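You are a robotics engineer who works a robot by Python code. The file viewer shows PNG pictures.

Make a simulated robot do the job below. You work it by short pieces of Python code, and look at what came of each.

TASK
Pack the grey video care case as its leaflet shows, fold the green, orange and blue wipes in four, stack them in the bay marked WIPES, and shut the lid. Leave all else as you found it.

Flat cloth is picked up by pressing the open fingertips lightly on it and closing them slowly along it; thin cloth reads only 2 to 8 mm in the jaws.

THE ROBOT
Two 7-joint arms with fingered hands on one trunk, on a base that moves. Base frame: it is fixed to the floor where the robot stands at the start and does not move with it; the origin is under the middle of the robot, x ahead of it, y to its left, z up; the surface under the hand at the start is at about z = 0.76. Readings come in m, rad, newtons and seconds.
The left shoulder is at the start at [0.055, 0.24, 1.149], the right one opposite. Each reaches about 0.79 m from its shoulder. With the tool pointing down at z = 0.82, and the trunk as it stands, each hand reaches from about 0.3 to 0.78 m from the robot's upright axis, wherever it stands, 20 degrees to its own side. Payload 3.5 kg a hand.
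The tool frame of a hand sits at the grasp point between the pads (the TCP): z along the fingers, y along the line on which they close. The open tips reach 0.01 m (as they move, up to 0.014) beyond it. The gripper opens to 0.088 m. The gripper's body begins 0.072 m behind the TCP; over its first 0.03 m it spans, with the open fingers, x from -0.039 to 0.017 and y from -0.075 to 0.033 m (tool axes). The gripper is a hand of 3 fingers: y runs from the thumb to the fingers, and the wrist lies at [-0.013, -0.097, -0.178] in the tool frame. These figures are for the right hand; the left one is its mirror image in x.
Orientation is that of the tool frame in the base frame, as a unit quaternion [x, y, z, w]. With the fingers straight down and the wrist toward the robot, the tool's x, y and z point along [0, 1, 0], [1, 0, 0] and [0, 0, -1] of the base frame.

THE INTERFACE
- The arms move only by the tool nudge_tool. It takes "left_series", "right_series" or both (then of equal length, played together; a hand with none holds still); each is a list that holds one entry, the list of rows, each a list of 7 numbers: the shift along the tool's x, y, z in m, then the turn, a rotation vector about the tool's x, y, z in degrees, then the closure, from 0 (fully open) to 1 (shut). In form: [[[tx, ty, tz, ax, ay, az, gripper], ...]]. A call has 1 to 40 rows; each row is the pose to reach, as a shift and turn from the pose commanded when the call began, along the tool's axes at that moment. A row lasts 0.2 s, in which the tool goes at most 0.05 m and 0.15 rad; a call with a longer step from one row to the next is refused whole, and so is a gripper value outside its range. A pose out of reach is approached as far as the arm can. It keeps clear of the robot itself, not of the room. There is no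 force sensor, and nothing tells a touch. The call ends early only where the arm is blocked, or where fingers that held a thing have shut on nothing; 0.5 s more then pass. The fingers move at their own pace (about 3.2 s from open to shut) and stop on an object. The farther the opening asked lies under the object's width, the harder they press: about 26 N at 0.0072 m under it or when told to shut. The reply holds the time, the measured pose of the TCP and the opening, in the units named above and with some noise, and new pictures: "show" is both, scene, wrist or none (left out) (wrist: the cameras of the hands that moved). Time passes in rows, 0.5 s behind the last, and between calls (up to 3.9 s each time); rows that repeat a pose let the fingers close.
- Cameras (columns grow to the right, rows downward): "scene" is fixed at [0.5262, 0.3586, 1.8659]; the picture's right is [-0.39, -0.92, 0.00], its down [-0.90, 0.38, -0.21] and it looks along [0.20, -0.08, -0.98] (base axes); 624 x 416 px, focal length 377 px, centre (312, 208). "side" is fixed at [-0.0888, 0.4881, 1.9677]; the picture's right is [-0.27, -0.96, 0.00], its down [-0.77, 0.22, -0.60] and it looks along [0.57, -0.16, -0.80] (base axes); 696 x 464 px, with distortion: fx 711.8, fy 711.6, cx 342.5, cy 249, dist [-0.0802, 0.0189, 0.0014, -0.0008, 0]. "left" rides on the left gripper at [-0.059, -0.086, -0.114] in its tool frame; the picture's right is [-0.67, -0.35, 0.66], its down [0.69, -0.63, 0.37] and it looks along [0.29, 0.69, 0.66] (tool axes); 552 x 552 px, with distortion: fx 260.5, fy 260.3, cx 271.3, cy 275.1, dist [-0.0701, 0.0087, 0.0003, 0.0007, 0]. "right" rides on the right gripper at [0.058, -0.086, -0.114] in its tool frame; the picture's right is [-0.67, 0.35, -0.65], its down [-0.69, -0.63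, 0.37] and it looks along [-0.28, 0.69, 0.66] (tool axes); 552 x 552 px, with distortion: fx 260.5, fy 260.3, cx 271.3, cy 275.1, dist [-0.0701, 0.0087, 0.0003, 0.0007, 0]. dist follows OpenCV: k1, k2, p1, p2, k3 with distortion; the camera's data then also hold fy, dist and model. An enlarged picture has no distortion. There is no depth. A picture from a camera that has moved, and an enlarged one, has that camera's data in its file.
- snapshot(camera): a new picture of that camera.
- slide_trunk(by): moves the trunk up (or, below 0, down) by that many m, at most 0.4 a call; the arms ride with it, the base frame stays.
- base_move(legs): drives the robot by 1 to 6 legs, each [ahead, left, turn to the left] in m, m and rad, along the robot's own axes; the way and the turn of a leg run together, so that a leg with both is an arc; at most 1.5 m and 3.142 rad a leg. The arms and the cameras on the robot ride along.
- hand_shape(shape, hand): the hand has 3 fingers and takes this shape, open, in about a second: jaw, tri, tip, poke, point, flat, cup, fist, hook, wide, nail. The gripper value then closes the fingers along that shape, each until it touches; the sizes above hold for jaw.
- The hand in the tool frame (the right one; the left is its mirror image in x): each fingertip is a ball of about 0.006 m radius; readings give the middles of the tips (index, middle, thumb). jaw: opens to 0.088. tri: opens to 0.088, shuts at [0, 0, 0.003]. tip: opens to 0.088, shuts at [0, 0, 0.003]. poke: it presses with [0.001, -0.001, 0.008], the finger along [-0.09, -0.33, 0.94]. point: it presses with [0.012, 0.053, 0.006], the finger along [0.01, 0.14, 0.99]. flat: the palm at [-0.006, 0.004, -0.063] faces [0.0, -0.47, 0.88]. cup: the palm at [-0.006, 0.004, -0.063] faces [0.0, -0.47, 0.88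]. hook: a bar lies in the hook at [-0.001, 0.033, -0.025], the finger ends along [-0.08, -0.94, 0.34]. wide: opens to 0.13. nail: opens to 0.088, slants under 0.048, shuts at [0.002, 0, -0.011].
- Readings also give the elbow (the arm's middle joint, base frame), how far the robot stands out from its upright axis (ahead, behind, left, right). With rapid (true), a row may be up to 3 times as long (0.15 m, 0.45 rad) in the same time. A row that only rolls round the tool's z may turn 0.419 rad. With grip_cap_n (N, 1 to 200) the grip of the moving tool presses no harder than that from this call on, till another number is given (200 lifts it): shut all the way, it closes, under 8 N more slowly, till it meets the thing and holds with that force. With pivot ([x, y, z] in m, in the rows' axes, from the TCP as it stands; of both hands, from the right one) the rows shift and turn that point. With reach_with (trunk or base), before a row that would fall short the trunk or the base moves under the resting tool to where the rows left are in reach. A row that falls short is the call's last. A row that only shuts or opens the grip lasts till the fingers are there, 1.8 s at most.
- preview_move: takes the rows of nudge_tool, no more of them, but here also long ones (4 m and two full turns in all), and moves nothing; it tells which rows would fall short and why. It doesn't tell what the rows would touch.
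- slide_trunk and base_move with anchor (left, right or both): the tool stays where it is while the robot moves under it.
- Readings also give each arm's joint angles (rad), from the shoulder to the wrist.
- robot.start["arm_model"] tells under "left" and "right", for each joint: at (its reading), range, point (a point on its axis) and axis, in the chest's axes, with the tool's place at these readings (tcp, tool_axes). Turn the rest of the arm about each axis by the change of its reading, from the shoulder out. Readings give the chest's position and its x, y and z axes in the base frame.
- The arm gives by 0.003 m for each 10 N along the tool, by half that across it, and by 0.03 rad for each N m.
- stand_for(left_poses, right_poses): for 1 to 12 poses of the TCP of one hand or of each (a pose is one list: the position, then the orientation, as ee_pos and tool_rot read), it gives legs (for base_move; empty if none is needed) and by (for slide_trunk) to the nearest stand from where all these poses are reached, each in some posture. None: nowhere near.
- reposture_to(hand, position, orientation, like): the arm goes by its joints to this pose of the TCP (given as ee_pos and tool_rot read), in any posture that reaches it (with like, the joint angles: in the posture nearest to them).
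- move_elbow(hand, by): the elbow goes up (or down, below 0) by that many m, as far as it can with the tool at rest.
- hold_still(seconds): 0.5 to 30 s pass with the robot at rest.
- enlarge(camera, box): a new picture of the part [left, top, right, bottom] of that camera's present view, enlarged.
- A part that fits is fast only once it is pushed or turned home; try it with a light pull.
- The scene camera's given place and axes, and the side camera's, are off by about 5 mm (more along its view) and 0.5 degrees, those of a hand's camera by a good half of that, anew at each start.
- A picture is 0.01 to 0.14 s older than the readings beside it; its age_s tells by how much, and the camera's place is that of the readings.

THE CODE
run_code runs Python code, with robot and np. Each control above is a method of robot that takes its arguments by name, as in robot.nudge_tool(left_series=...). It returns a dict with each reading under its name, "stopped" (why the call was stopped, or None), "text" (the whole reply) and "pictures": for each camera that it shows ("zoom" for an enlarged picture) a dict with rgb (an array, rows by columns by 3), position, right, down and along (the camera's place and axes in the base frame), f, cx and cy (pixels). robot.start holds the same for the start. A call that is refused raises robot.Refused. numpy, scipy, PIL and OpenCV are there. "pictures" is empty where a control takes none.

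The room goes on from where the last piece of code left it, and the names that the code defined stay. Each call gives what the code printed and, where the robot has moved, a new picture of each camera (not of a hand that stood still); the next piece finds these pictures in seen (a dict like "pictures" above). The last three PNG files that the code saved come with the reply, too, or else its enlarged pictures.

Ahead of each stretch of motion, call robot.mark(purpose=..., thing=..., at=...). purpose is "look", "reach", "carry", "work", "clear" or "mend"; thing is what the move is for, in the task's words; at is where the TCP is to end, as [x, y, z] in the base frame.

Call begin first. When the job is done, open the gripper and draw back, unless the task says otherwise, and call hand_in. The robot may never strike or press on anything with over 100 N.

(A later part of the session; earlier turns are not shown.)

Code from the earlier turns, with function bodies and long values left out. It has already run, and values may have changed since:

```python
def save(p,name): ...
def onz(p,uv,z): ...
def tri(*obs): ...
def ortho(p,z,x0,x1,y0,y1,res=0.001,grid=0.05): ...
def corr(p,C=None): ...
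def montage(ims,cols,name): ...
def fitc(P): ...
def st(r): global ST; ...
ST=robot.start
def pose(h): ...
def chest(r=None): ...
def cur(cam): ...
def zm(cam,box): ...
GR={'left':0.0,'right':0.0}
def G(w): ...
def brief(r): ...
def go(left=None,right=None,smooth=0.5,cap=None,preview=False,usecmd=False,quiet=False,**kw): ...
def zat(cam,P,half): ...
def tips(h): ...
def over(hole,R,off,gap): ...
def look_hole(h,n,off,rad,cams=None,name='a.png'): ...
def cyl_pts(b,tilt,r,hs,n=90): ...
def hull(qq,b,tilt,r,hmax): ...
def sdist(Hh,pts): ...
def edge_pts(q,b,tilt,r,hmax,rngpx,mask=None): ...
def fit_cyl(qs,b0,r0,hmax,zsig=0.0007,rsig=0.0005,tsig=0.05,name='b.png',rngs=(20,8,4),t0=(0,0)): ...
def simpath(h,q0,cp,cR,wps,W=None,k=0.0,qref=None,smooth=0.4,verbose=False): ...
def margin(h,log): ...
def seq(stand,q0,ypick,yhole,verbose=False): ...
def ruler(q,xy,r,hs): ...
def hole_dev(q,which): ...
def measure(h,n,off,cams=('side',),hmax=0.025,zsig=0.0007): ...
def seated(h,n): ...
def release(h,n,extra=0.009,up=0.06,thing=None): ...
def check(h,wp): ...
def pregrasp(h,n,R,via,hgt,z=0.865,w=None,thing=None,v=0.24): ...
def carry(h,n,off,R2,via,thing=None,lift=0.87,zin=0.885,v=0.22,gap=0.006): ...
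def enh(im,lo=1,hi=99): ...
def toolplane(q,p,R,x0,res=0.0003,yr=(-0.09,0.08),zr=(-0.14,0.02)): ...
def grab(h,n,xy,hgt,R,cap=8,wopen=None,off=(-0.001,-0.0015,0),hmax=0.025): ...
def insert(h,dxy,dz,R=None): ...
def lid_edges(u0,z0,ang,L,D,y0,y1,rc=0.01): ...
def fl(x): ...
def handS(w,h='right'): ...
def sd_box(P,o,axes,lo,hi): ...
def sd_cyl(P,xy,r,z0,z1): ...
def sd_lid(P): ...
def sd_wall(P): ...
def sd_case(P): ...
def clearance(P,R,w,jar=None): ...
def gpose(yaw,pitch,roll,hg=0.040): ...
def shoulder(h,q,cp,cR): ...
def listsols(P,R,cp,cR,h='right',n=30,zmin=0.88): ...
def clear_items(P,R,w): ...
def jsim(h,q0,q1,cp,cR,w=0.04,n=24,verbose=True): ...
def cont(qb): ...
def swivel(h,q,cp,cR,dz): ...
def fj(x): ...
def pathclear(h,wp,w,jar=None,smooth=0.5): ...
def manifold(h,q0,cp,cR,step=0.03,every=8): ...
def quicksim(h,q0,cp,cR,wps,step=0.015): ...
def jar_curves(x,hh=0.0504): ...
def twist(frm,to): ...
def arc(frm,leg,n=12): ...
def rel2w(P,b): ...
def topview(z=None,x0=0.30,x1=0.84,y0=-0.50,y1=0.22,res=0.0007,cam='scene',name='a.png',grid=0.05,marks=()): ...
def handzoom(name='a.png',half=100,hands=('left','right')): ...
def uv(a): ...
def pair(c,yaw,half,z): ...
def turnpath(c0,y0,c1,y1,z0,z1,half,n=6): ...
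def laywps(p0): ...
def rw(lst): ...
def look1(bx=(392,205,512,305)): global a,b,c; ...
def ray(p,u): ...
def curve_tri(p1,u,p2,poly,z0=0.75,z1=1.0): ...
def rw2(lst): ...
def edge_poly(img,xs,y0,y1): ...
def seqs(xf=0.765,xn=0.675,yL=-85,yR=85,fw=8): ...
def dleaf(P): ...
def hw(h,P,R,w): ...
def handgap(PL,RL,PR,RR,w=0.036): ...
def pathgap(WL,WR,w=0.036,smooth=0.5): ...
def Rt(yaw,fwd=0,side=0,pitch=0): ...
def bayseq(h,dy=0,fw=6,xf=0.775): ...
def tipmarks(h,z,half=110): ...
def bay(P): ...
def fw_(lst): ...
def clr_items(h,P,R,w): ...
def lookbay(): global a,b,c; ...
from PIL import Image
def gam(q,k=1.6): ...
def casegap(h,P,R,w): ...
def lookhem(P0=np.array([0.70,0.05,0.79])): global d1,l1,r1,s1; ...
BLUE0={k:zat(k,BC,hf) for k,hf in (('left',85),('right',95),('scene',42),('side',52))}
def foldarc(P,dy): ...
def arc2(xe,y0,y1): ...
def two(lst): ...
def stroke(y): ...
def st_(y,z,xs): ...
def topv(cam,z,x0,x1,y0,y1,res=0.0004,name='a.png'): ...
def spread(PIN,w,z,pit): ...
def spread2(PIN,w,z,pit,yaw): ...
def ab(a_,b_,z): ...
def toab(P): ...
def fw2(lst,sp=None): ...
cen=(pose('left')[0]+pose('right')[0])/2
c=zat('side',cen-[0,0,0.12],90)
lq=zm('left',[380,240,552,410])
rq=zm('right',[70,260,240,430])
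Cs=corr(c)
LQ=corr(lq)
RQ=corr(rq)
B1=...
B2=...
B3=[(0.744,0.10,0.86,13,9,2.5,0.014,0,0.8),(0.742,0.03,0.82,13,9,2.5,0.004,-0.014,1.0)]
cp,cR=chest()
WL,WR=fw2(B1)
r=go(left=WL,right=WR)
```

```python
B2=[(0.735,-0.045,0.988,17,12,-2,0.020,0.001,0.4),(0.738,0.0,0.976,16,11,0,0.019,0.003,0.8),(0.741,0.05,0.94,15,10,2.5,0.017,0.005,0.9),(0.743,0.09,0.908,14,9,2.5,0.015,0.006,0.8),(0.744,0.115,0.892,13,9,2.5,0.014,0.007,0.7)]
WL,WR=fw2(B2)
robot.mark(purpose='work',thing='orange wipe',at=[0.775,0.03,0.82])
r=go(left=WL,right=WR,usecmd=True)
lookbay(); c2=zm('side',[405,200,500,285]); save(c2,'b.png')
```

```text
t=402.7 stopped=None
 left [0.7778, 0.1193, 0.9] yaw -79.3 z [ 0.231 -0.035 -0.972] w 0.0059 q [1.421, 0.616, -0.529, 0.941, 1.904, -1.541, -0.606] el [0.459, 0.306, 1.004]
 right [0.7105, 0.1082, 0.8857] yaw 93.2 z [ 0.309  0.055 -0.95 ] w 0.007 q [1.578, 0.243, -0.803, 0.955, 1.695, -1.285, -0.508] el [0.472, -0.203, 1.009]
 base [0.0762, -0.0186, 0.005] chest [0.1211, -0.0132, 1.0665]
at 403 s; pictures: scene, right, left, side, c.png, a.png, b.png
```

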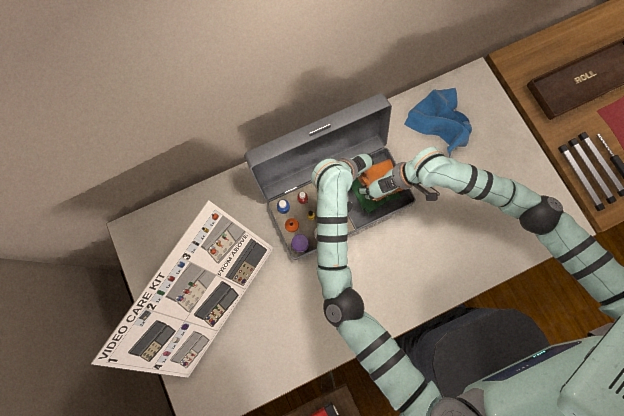

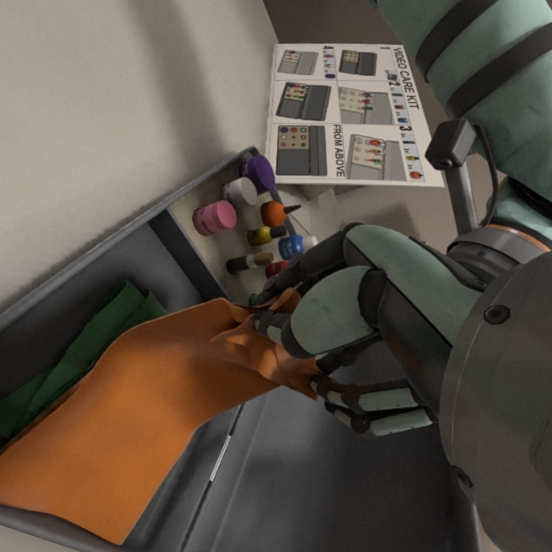

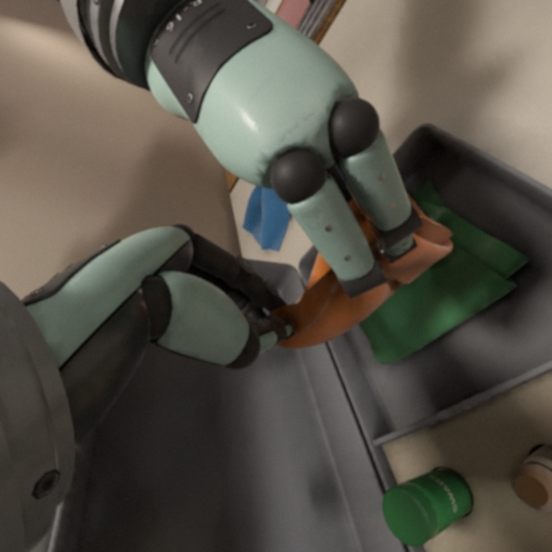

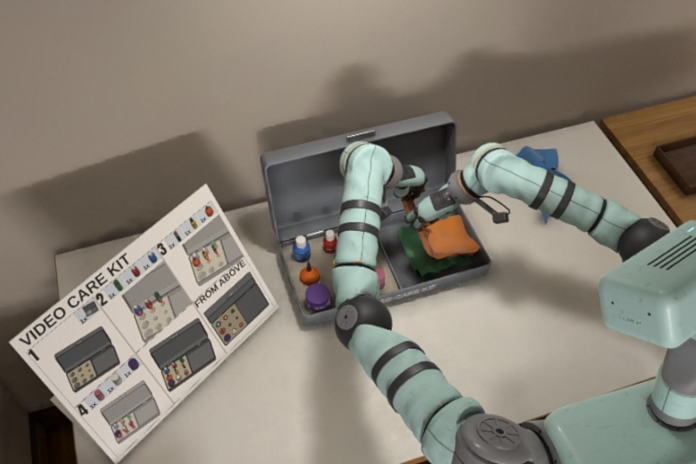

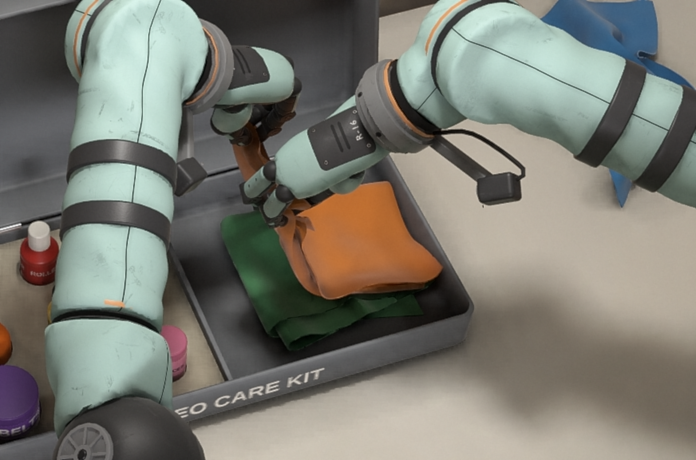

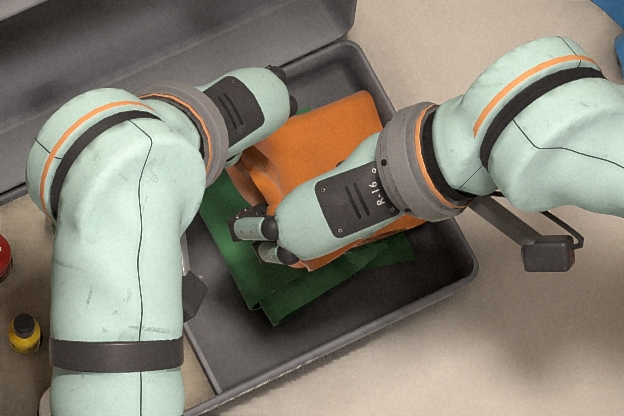

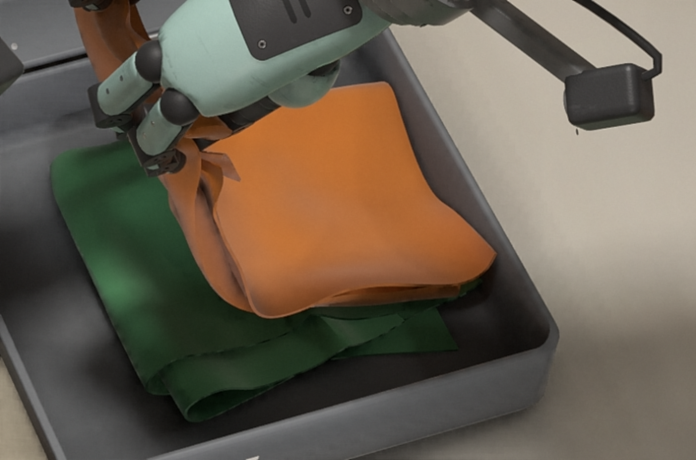

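```python
WL,WR=fw2([(0.742,0.138,0.882,13,9,2.5,0.013,0.008,0.8)])
r=go(left=WL,right=WR,usecmd=True)
lookbay(); c2=zm('side',[405,200,500,285]); save(c2,'b.png')
```

```text
t=404.3 stopped=None
 left [0.7758, 0.1432, 0.8893] yaw -79.3 z [ 0.231 -0.035 -0.972] w 0.0059 q [1.381, 0.649, -0.508, 0.949, 1.922, -1.552, -0.642] el [0.453, 0.319, 0.997]
 right [0.7082, 0.1313, 0.8758] yaw 93.2 z [ 0.309  0.053 -0.95 ] w 0.007 q [1.599, 0.171, -0.81, 0.867, 1.667, -1.244, -0.538] el [0.468, -0.181, 1.01]
 base [0.0762, -0.0186, 0.005] chest [0.121, -0.0128, 1.0665]
at 405 s; pictures: scene, right, left, side, c.png, a.png, b.png
```

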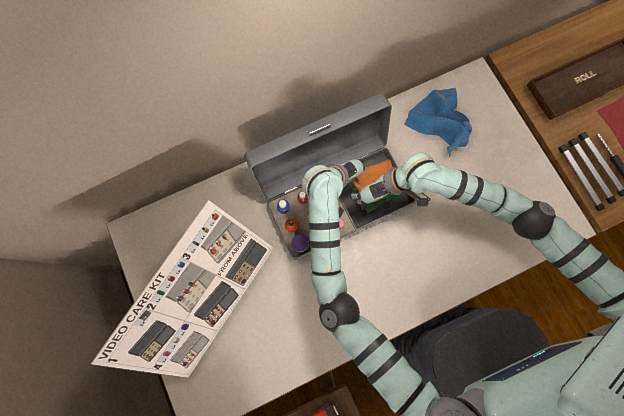

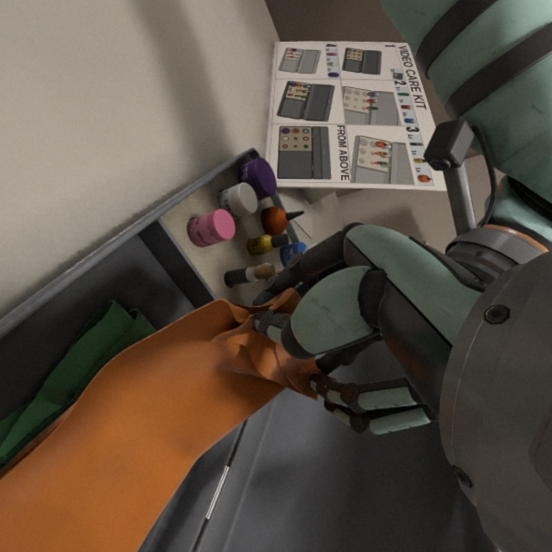

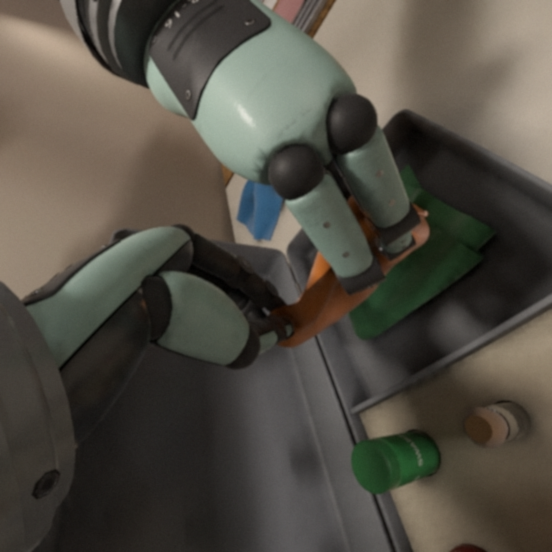

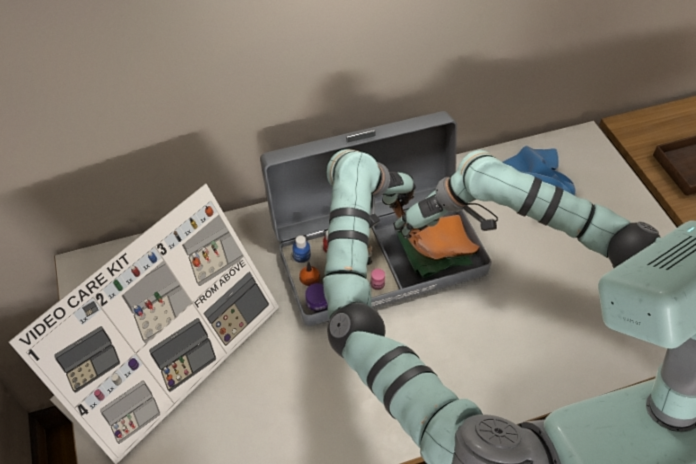

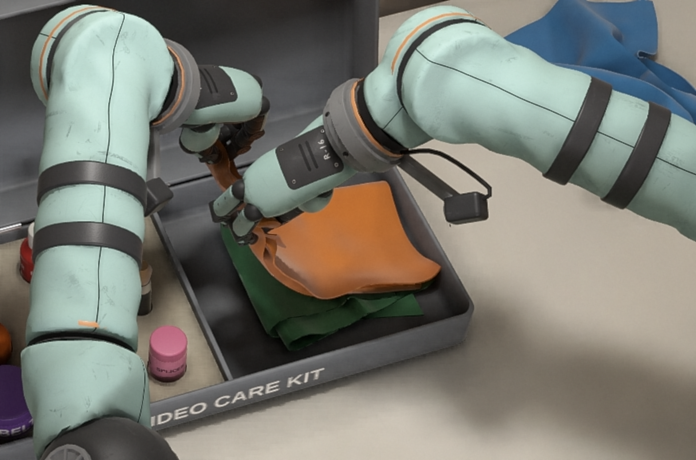

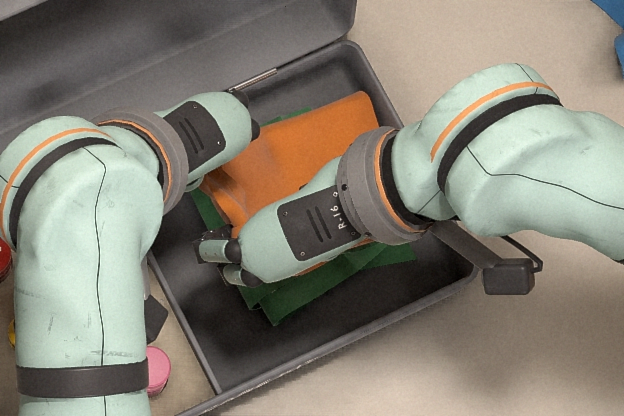

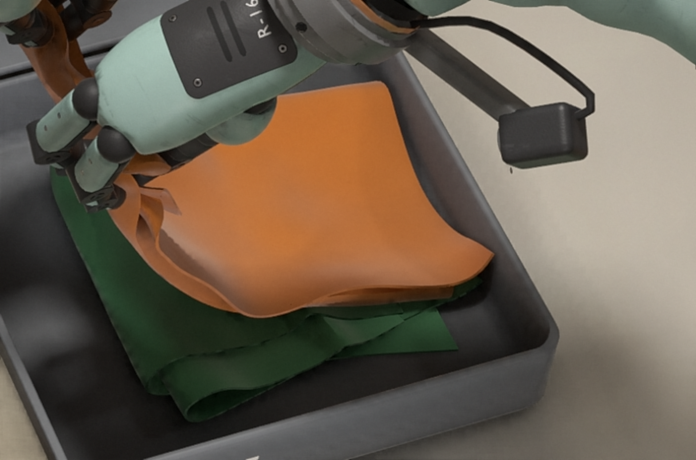

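```python
import inspect
lookbay()
print(pose('left'), pose('right'), GR)
```

```text
(array([0.7758, 0.1432, 0.8893]), Rotation.from_matrix(array([[ 0.9552,  0.1852,  0.231 ],
                            [ 0.1984, -0.9795, -0.0352],
                            [ 0.2198,  0.0795, -0.9723]]))) (array([0.7082, 0.1313, 0.8758]), Rotation.from_matrix(array([[-0.9495, -0.0566,  0.3088],
                            [-0.0421,  0.9977,  0.0533],
                            [-0.3111,  0.0376, -0.9496]]))) {'left': 1.0, 'right': 1.0}
at 405 s; pictures: c.png, a.png
```

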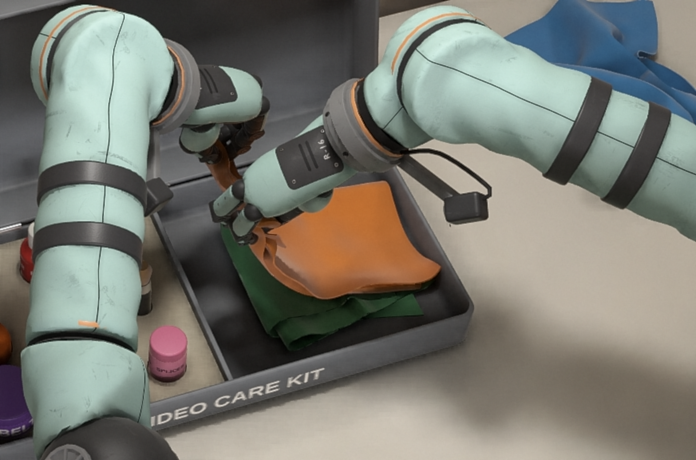

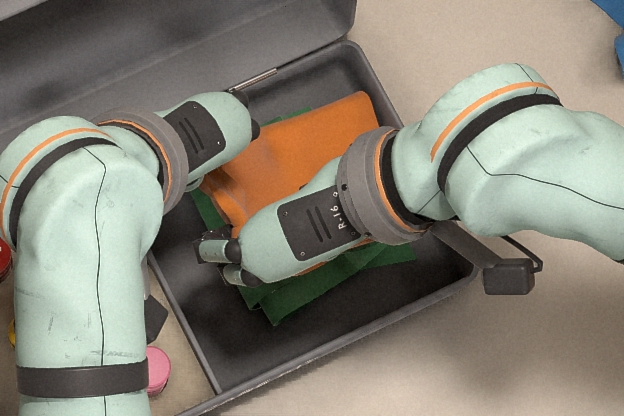

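```python
robot.mark(purpose='work',thing='orange wipe',at=[0.742,0.04,0.845])
L,R=fw2([(0.744,0.11,0.867,13,9,2.5,0.014,0.0,0.8),(0.743,0.075,0.857,13,9,2.5,0.009,-0.007,0.7),(0.742,0.045,0.848,13,9,2.5,0.006,-0.011,0.7)])
check('left',L); check('right',R)
print(pathgap(L,R,0.005))
r=go(left=L,right=R,usecmd=True)
lookbay(); handzoom('b.png',half=130)
```

```text
sim [ 1.42  0.44 -0.59  0.85  1.75 -1.37 -0.64] err 0.0 (0.82, 4) elbow zmin 0.983
sim [ 1.42  0.37 -0.79  1.11  1.69 -1.27 -0.56] err 0.0 (0.58, 2) elbow zmin 0.973
0.0116
t=408.2 stopped=None
 left [0.776, 0.0404, 0.8515] yaw -79.3 z [ 0.231 -0.035 -0.972] w 0.0059 q [1.414, 0.447, -0.583, 0.881, 1.744, -1.379, -0.614] el [0.464, 0.258, 0.983]
 right [0.7076, 0.0475, 0.8455] yaw 93.2 z [ 0.309  0.055 -0.95 ] w 0.007 q [1.412, 0.384, -0.785, 1.148, 1.682, -1.281, -0.536] el [0.465, -0.26, 0.972]
 base [0.0762, -0.0186, 0.005] chest [0.1211, -0.0136, 1.0665]
at 408 s; pictures: scene, right, left, side, c.png, a.png, b.png
```

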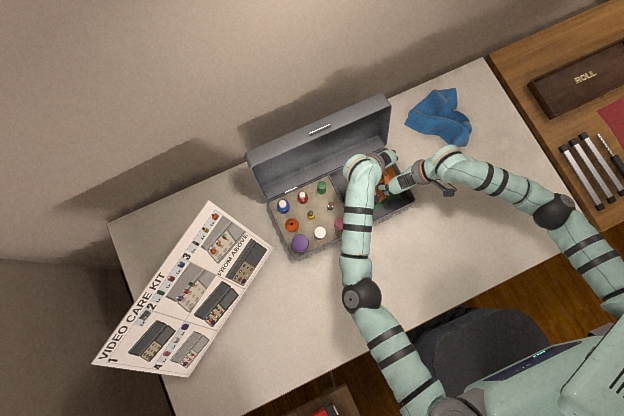

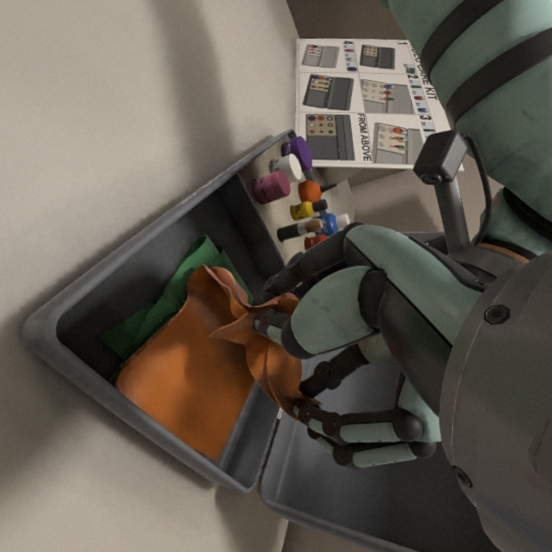

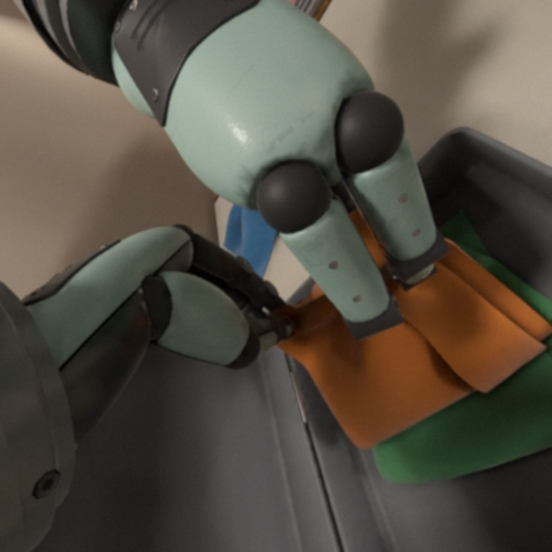

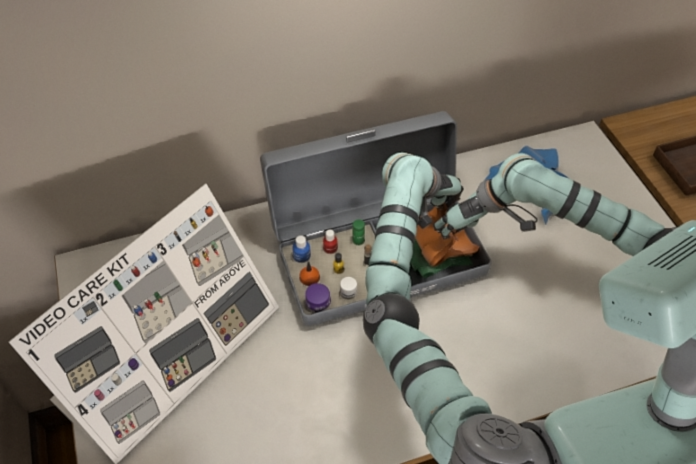

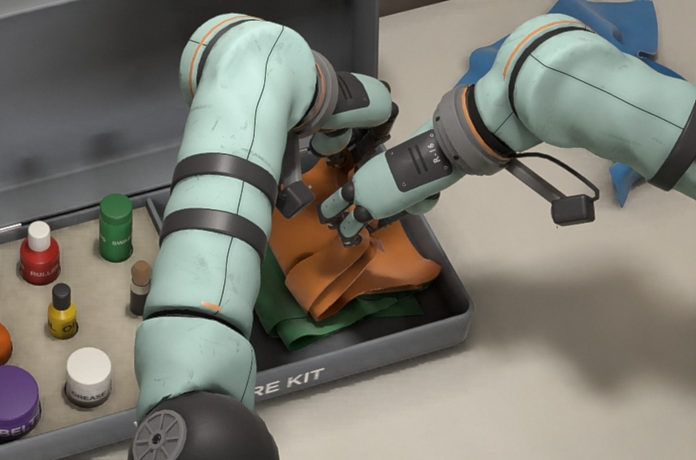

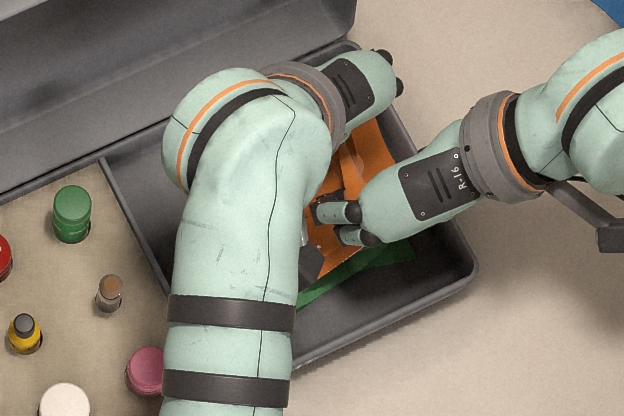

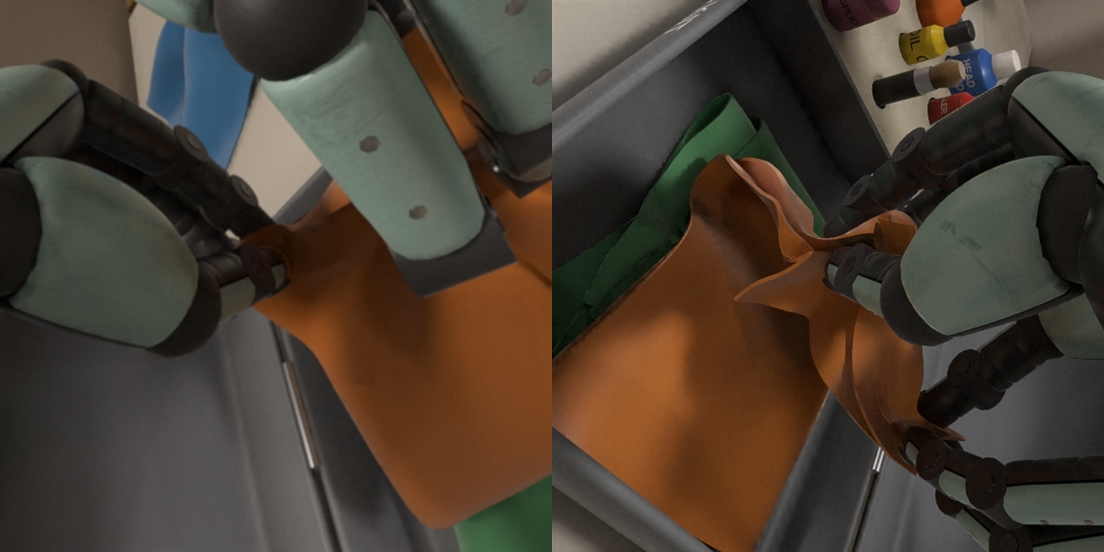

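```python
pl=cur('left'); pr=cur('right'); ps=cur('side')
print('far fold corner', onz(corr(pl),(366,447),0.793).round(3),'near fold corner', onz(corr(pl),(484,391),0.797).round(3), onz(corr(pl),(546,346),0.797).round(3))
print('green far fold corner', onz(corr(pl),(381,478),0.782).round(3))
print('near fold R', tri((corr(pr),(208,266)),(corr(c),(318,319))))
print('lower near corner', tri((corr(pr),(119,385)),(corr(c),(440,268))))
print('lower far corner', onz(corr(pr),(205,460),0.785).round(3))
q=zm('right',[100,230,340,470]); save(q,'a.png')
q2=zm('left',[270,200,552,482]); save(q2,'b.png')
c2=zat('side',np.array([0.73,0.05,0.81]),55); save(c2,'c.png')
```

```text
far fold corner [0.792 0.101 0.793] near fold corner [0.72  0.096 0.797] [0.692 0.09  0.797]
green far fold corner [0.798 0.116 0.782]
near fold R (array([0.6806, 0.0883, 0.7874]), [0.0016, 0.0016])
lower near corner (array([ 0.6875, -0.0133,  0.8002]), [0.002, 0.002])
lower far corner [ 0.779 -0.008  0.785]
at 408 s; pictures: a.png, b.png, c.png
```

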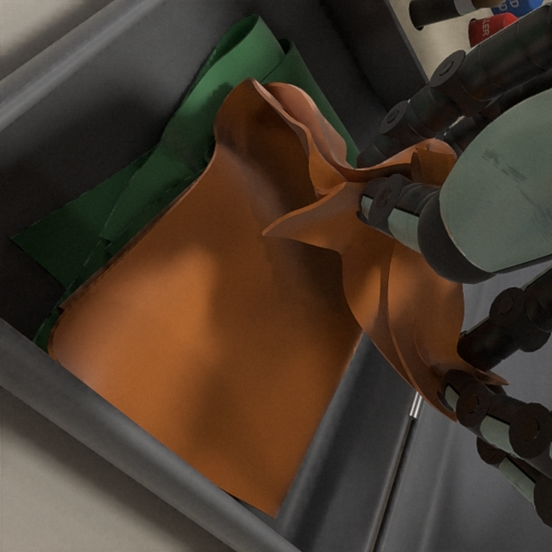

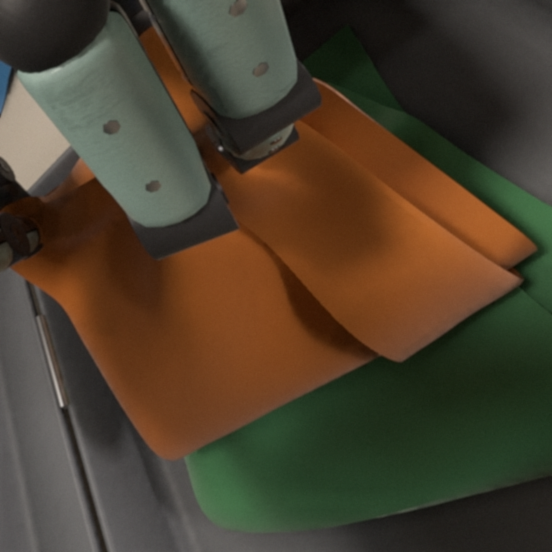

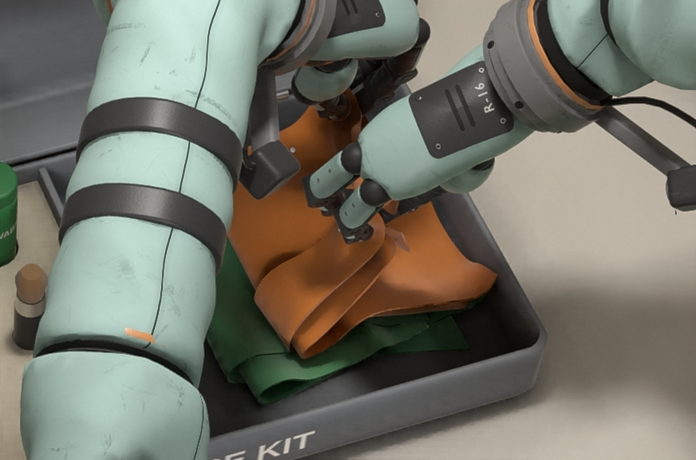

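```python
print('tail corner', tri((corr(q),(263,235)),(corr(c2),(406,250))))
print('tips R',np.round(tips('right'),3)); print('tips L',np.round(tips('left'),3))
for P in [(263,235),(505,383),(455,420),(345,300),(450,142)]:
    print(P,[onz(corr(q),P,z).round(3).tolist() for z in (0.82,0.835,0.85)])
q3=zm('right',[200,280,340,440]); save(q3,'a.png')
c3=zat('side',np.array([0.72,0.04,0.83]),32); save(c3,'c.png')
a3=zat('scene',np.array([0.74,0.04,0.83]),26); save(a3,'b.png')
```

```text
tail corner (array([0.7027, 0.0301, 0.8181]), [0.0017, 0.0017])
tips R [[0.704 0.056 0.842]
 [0.717 0.057 0.847]
 [0.708 0.046 0.845]]
tips L [[0.774 0.03  0.848]
 [0.787 0.035 0.852]
 [0.774 0.043 0.851]]
(263, 235) [[0.699, 0.028, 0.82], [0.689, 0.018, 0.835], [0.678, 0.007, 0.85]]
(505, 383) [[0.864, 0.086, 0.82], [0.832, 0.068, 0.835], [0.799, 0.05, 0.85]]
(455, 420) [[0.826, 0.048, 0.82], [0.799, 0.035, 0.835], [0.772, 0.022, 0.85]]
(345, 300) [[0.739, 0.038, 0.82], [0.724, 0.026, 0.835], [0.708, 0.014, 0.85]]
(450, 142) [[0.757, 0.138, 0.82], [0.739, 0.113, 0.835], [0.721, 0.088, 0.85]]
at 408 s; pictures: a.png, c.png, b.png
```

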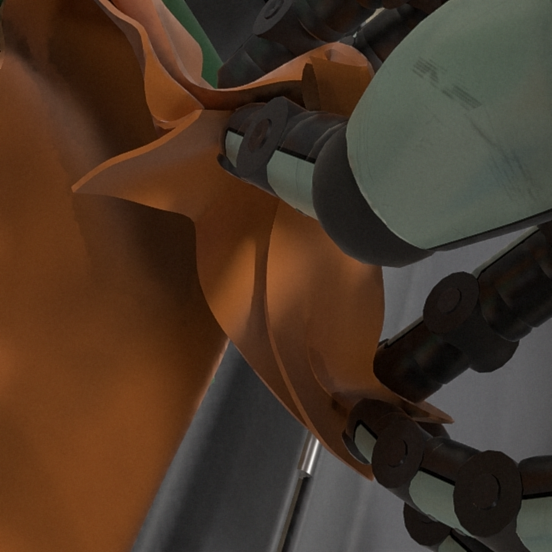

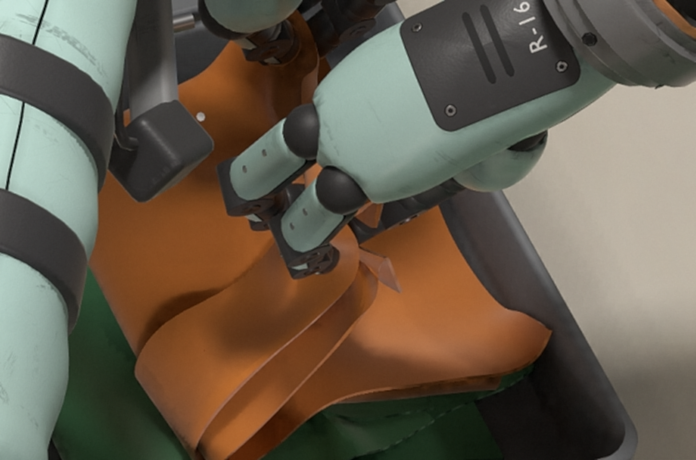

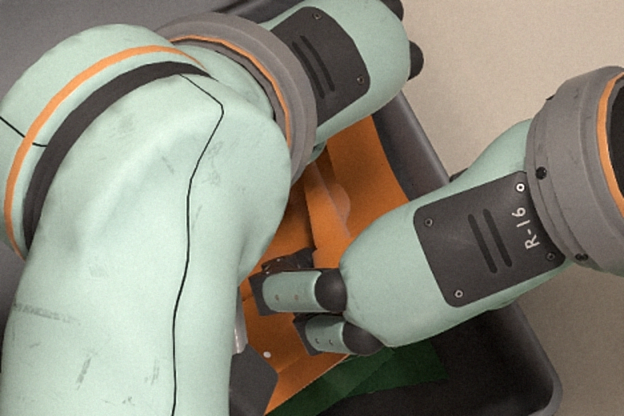

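```python
robot.mark(purpose='work',thing='orange wipe',at=[0.742,0.022,0.83])
L,R=fw2([(0.741,0.022,0.83,13,9,2.5,0.003,-0.006,0.8)])
print(pathgap(L,R,0.03), casegap('left',L[-1][0],L[-1][1],0.03), casegap('right',R[-1][0],R[-1][1],0.03))
L.append((None,None,G(0.028),('t',0.2))); R.append((None,None,G(0.028),('t',0.2)))
L.append((None,None,None,('t',1.0))); R.append((None,None,None,('t',1.0)))
r=go(left=L,right=R,usecmd=True)
lookbay(); handzoom('b.png',half=130)
```

```text
0.012 {'front': 0.113, 'right': 0.023, 'back': 0.042, 'div': 0.115} {'front': 0.055, 'right': 0.023, 'back': 0.106, 'div': 0.11}
t=411.7 stopped=None
 left [0.7748, 0.0198, 0.8316] yaw -79.3 z [ 0.231 -0.035 -0.972] w 0.0285 q [1.408, 0.393, -0.597, 0.84, 1.698, -1.321, -0.642] el [0.463, 0.242, 0.976]
 right [0.7068, 0.0218, 0.8288] yaw 93.2 z [ 0.309  0.055 -0.95 ] w 0.0257 q [1.351, 0.436, -0.773, 1.199, 1.688, -1.274, -0.569] el [0.459, -0.281, 0.959]
 base [0.0762, -0.0186, 0.005] chest [0.121, -0.0138, 1.0665]
at 412 s; pictures: scene, right, left, side, c.png, a.png, b.png
```

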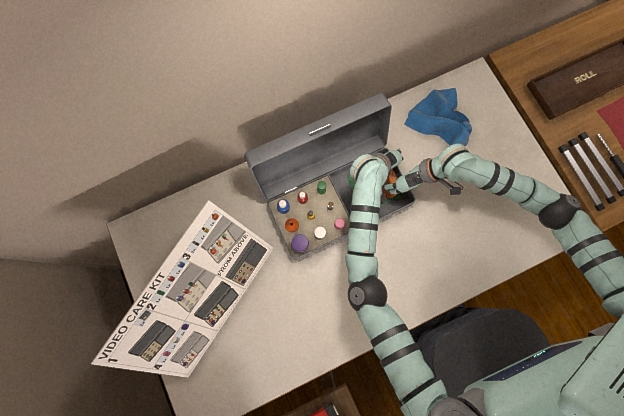

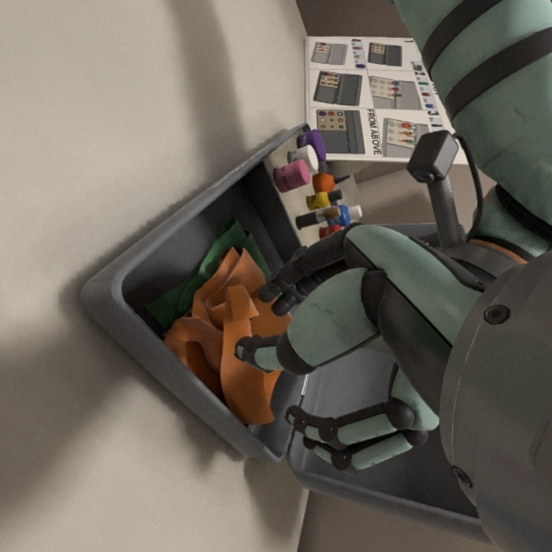

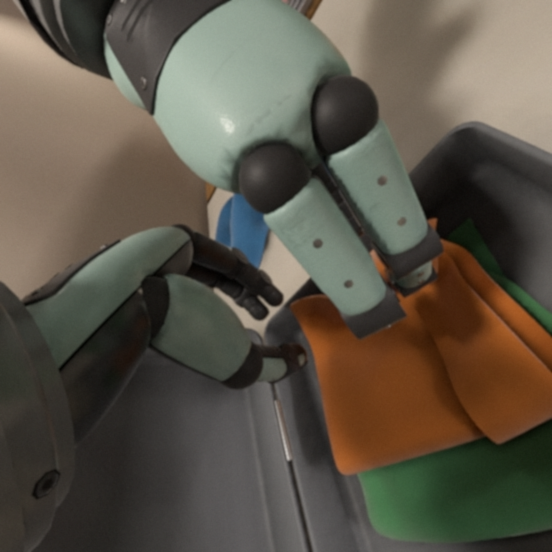

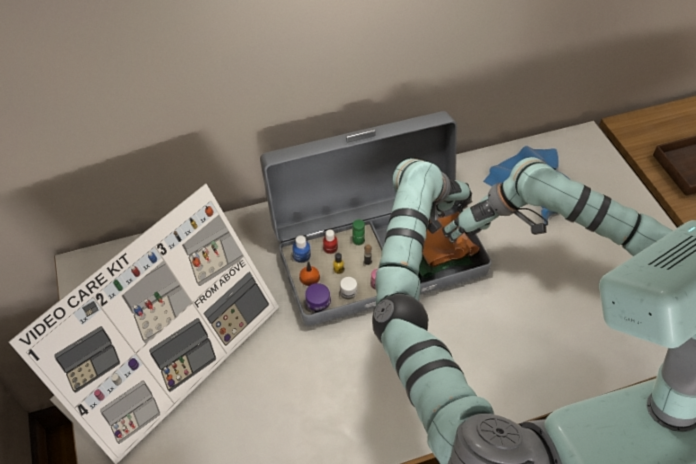

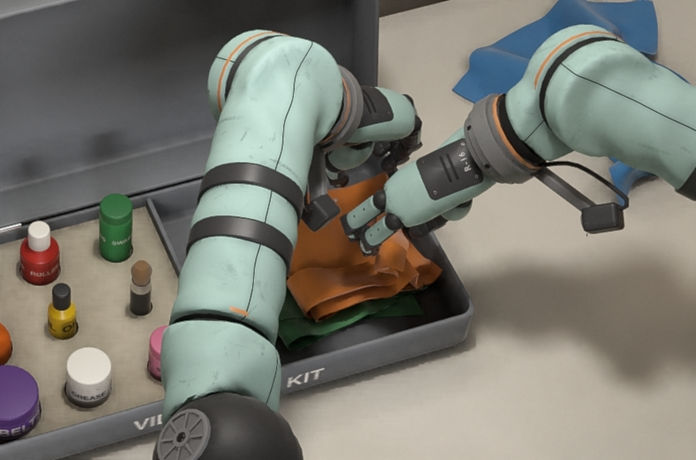

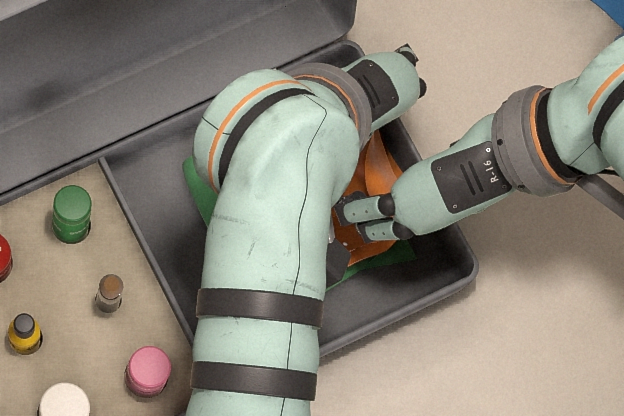

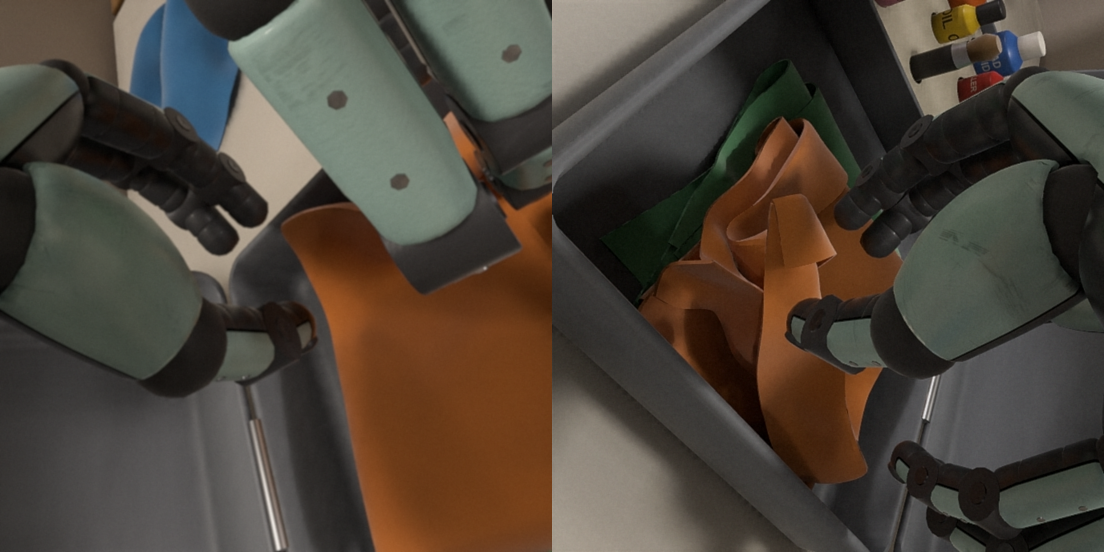

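```python
q=zm('right',[140,225,330,435]); save(q,'a.png')
c2=zat('side',np.array([0.73,0.03,0.80]),45); save(c2,'c.png')
q2=zm('left',[270,200,552,482]); save(q2,'b.png')
```

```text
at 412 s; pictures: a.png, c.png, b.png
```

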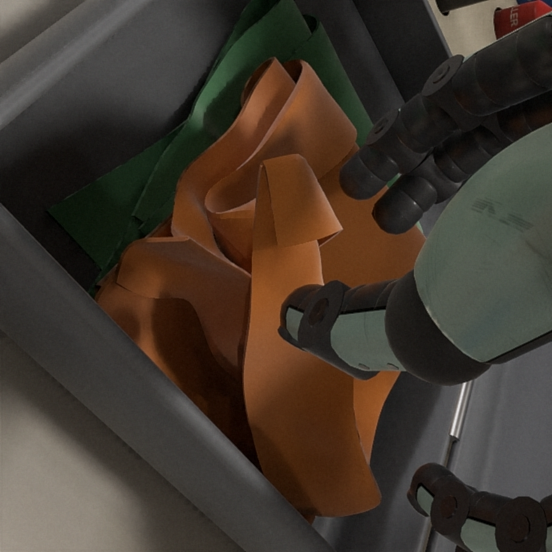

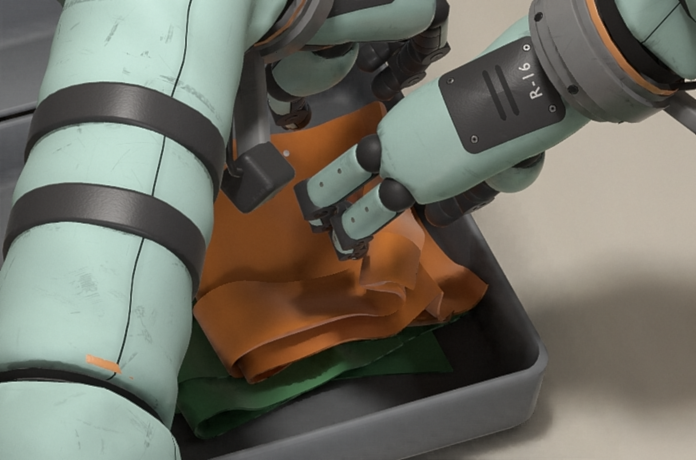

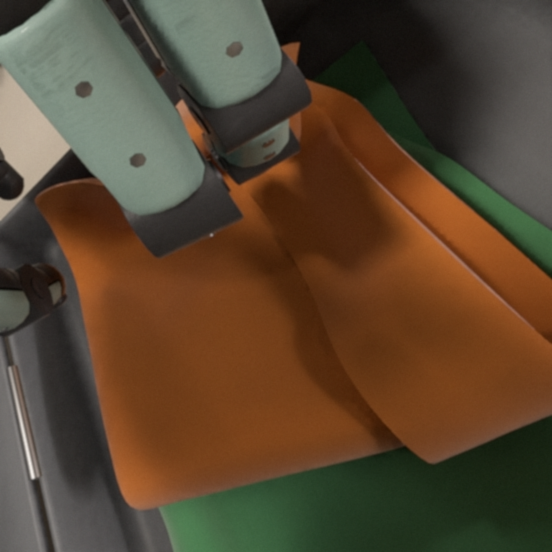

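```python
for k,v in BLUE0.items(): print(k, v['rgb'].shape, np.round(v['position'],3), round(v['f']))
montage([BLUE0['left']['rgb'],BLUE0['right']['rgb']],2,'a.png')
save(BLUE0['scene'],'b.png'); save(BLUE0['side'],'c.png')
```

```text
left (552, 552, 3) [ 0.511 -0.278  0.972] 821
right (552, 552, 3) [ 0.503 -0.372  0.981] 646
scene (416, 624, 3) [0.526 0.359 1.866] 1868
side (460, 696, 3) [-0.089  0.488  1.968] 3100
at 412 s; pictures: a.png, b.png, c.png
```

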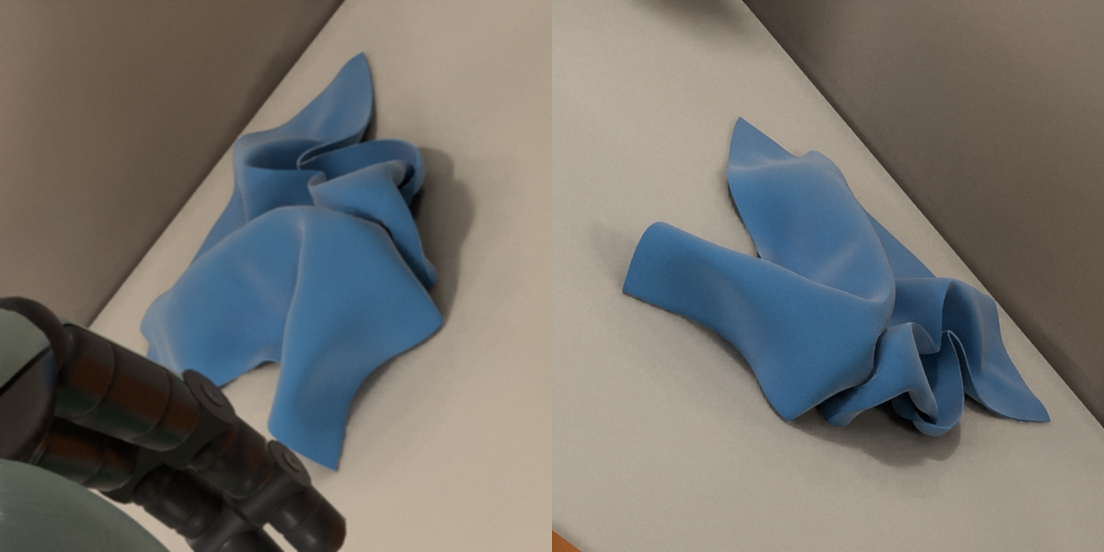

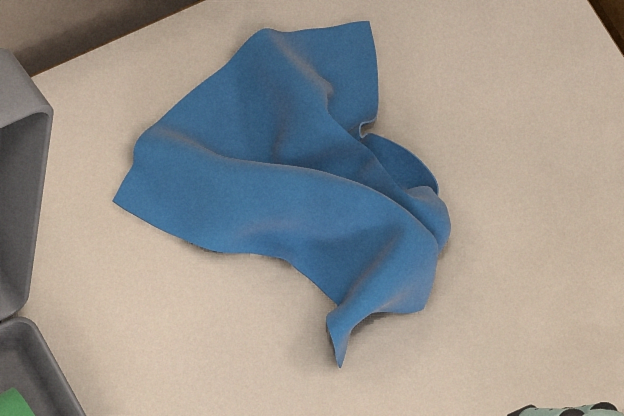

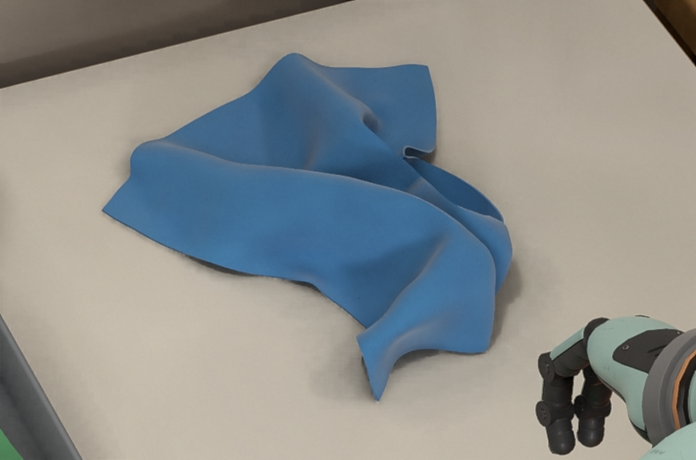

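```python
BL,BR,BS,BD=[corr(BLUE0[k]) for k in ('left','right','scene','side')]
def t4(l=None,r=None,s=None,d=None):
    obs=[(p,u) for p,u in ((BL,l),(BR,r),(BS,s),(BD,d)) if u is not None]
    P,e=tri(*obs); return P.round(4),e
print('b2 tip',t4((337,470),(71,292),(341,367),(379,401)))
print('tent top at edge',t4((270,425),(103,223),(328,316),(360,335)))
print('fold pt right',t4((443,320),(235,420),(424,310),(487,351)))
print('b1',t4(None,(187,117),(113,202),(103,210)))
print('b3',t4((362,52),(497,420),(369,21),(428,65)))
print('ridge top',t4((302,212),(327,300),(410,243),(450,232)))
def bigcrop(p,box,k=3):
    im=Image.fromarray(p['rgb']).crop(box); return np.array(im.resize((im.width*k,im.height*k),Image.LANCZOS))
montage([bigcrop(BLUE0['left'],(240,280,460,500)),bigcrop(BLUE0['right'],(50,190,270,410))],2,'a.png')
montage([bigcrop(BLUE0['scene'],(260,200,460,400)),bigcrop(BLUE0['side'],(300,220,500,420))],2,'b.png')
im=ortho(BS,0.775,0.68,0.98,-0.36,-0.06,0.0004,0.02); Image.fromarray(im).save('c.png')
```

```text
b2 tip (array([ 0.7303, -0.1939,  0.7629]), [0.0016, 0.0017, 0.0006, 0.0005])
tent top at edge (array([ 0.7541, -0.1878,  0.7851]), [0.0029, 0.007, 0.0058, 0.0031])
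fold pt right (array([ 0.7446, -0.26  ,  0.7639]), [0.0019, 0.0011, 0.0007, 0.0005])
b1 (array([ 0.8853, -0.11  ,  0.7656]), [0.0007, 0.0003, 0.0005])
b3 (array([ 0.9353, -0.3197,  0.7643]), [0.0016, 0.0021, 0.0004, 0.0012])
ridge top (array([ 0.7831, -0.2498,  0.8131]), [0.0051, 0.0034, 0.0079, 0.0043])
at 412 s; pictures: a.png, b.png, c.png
```

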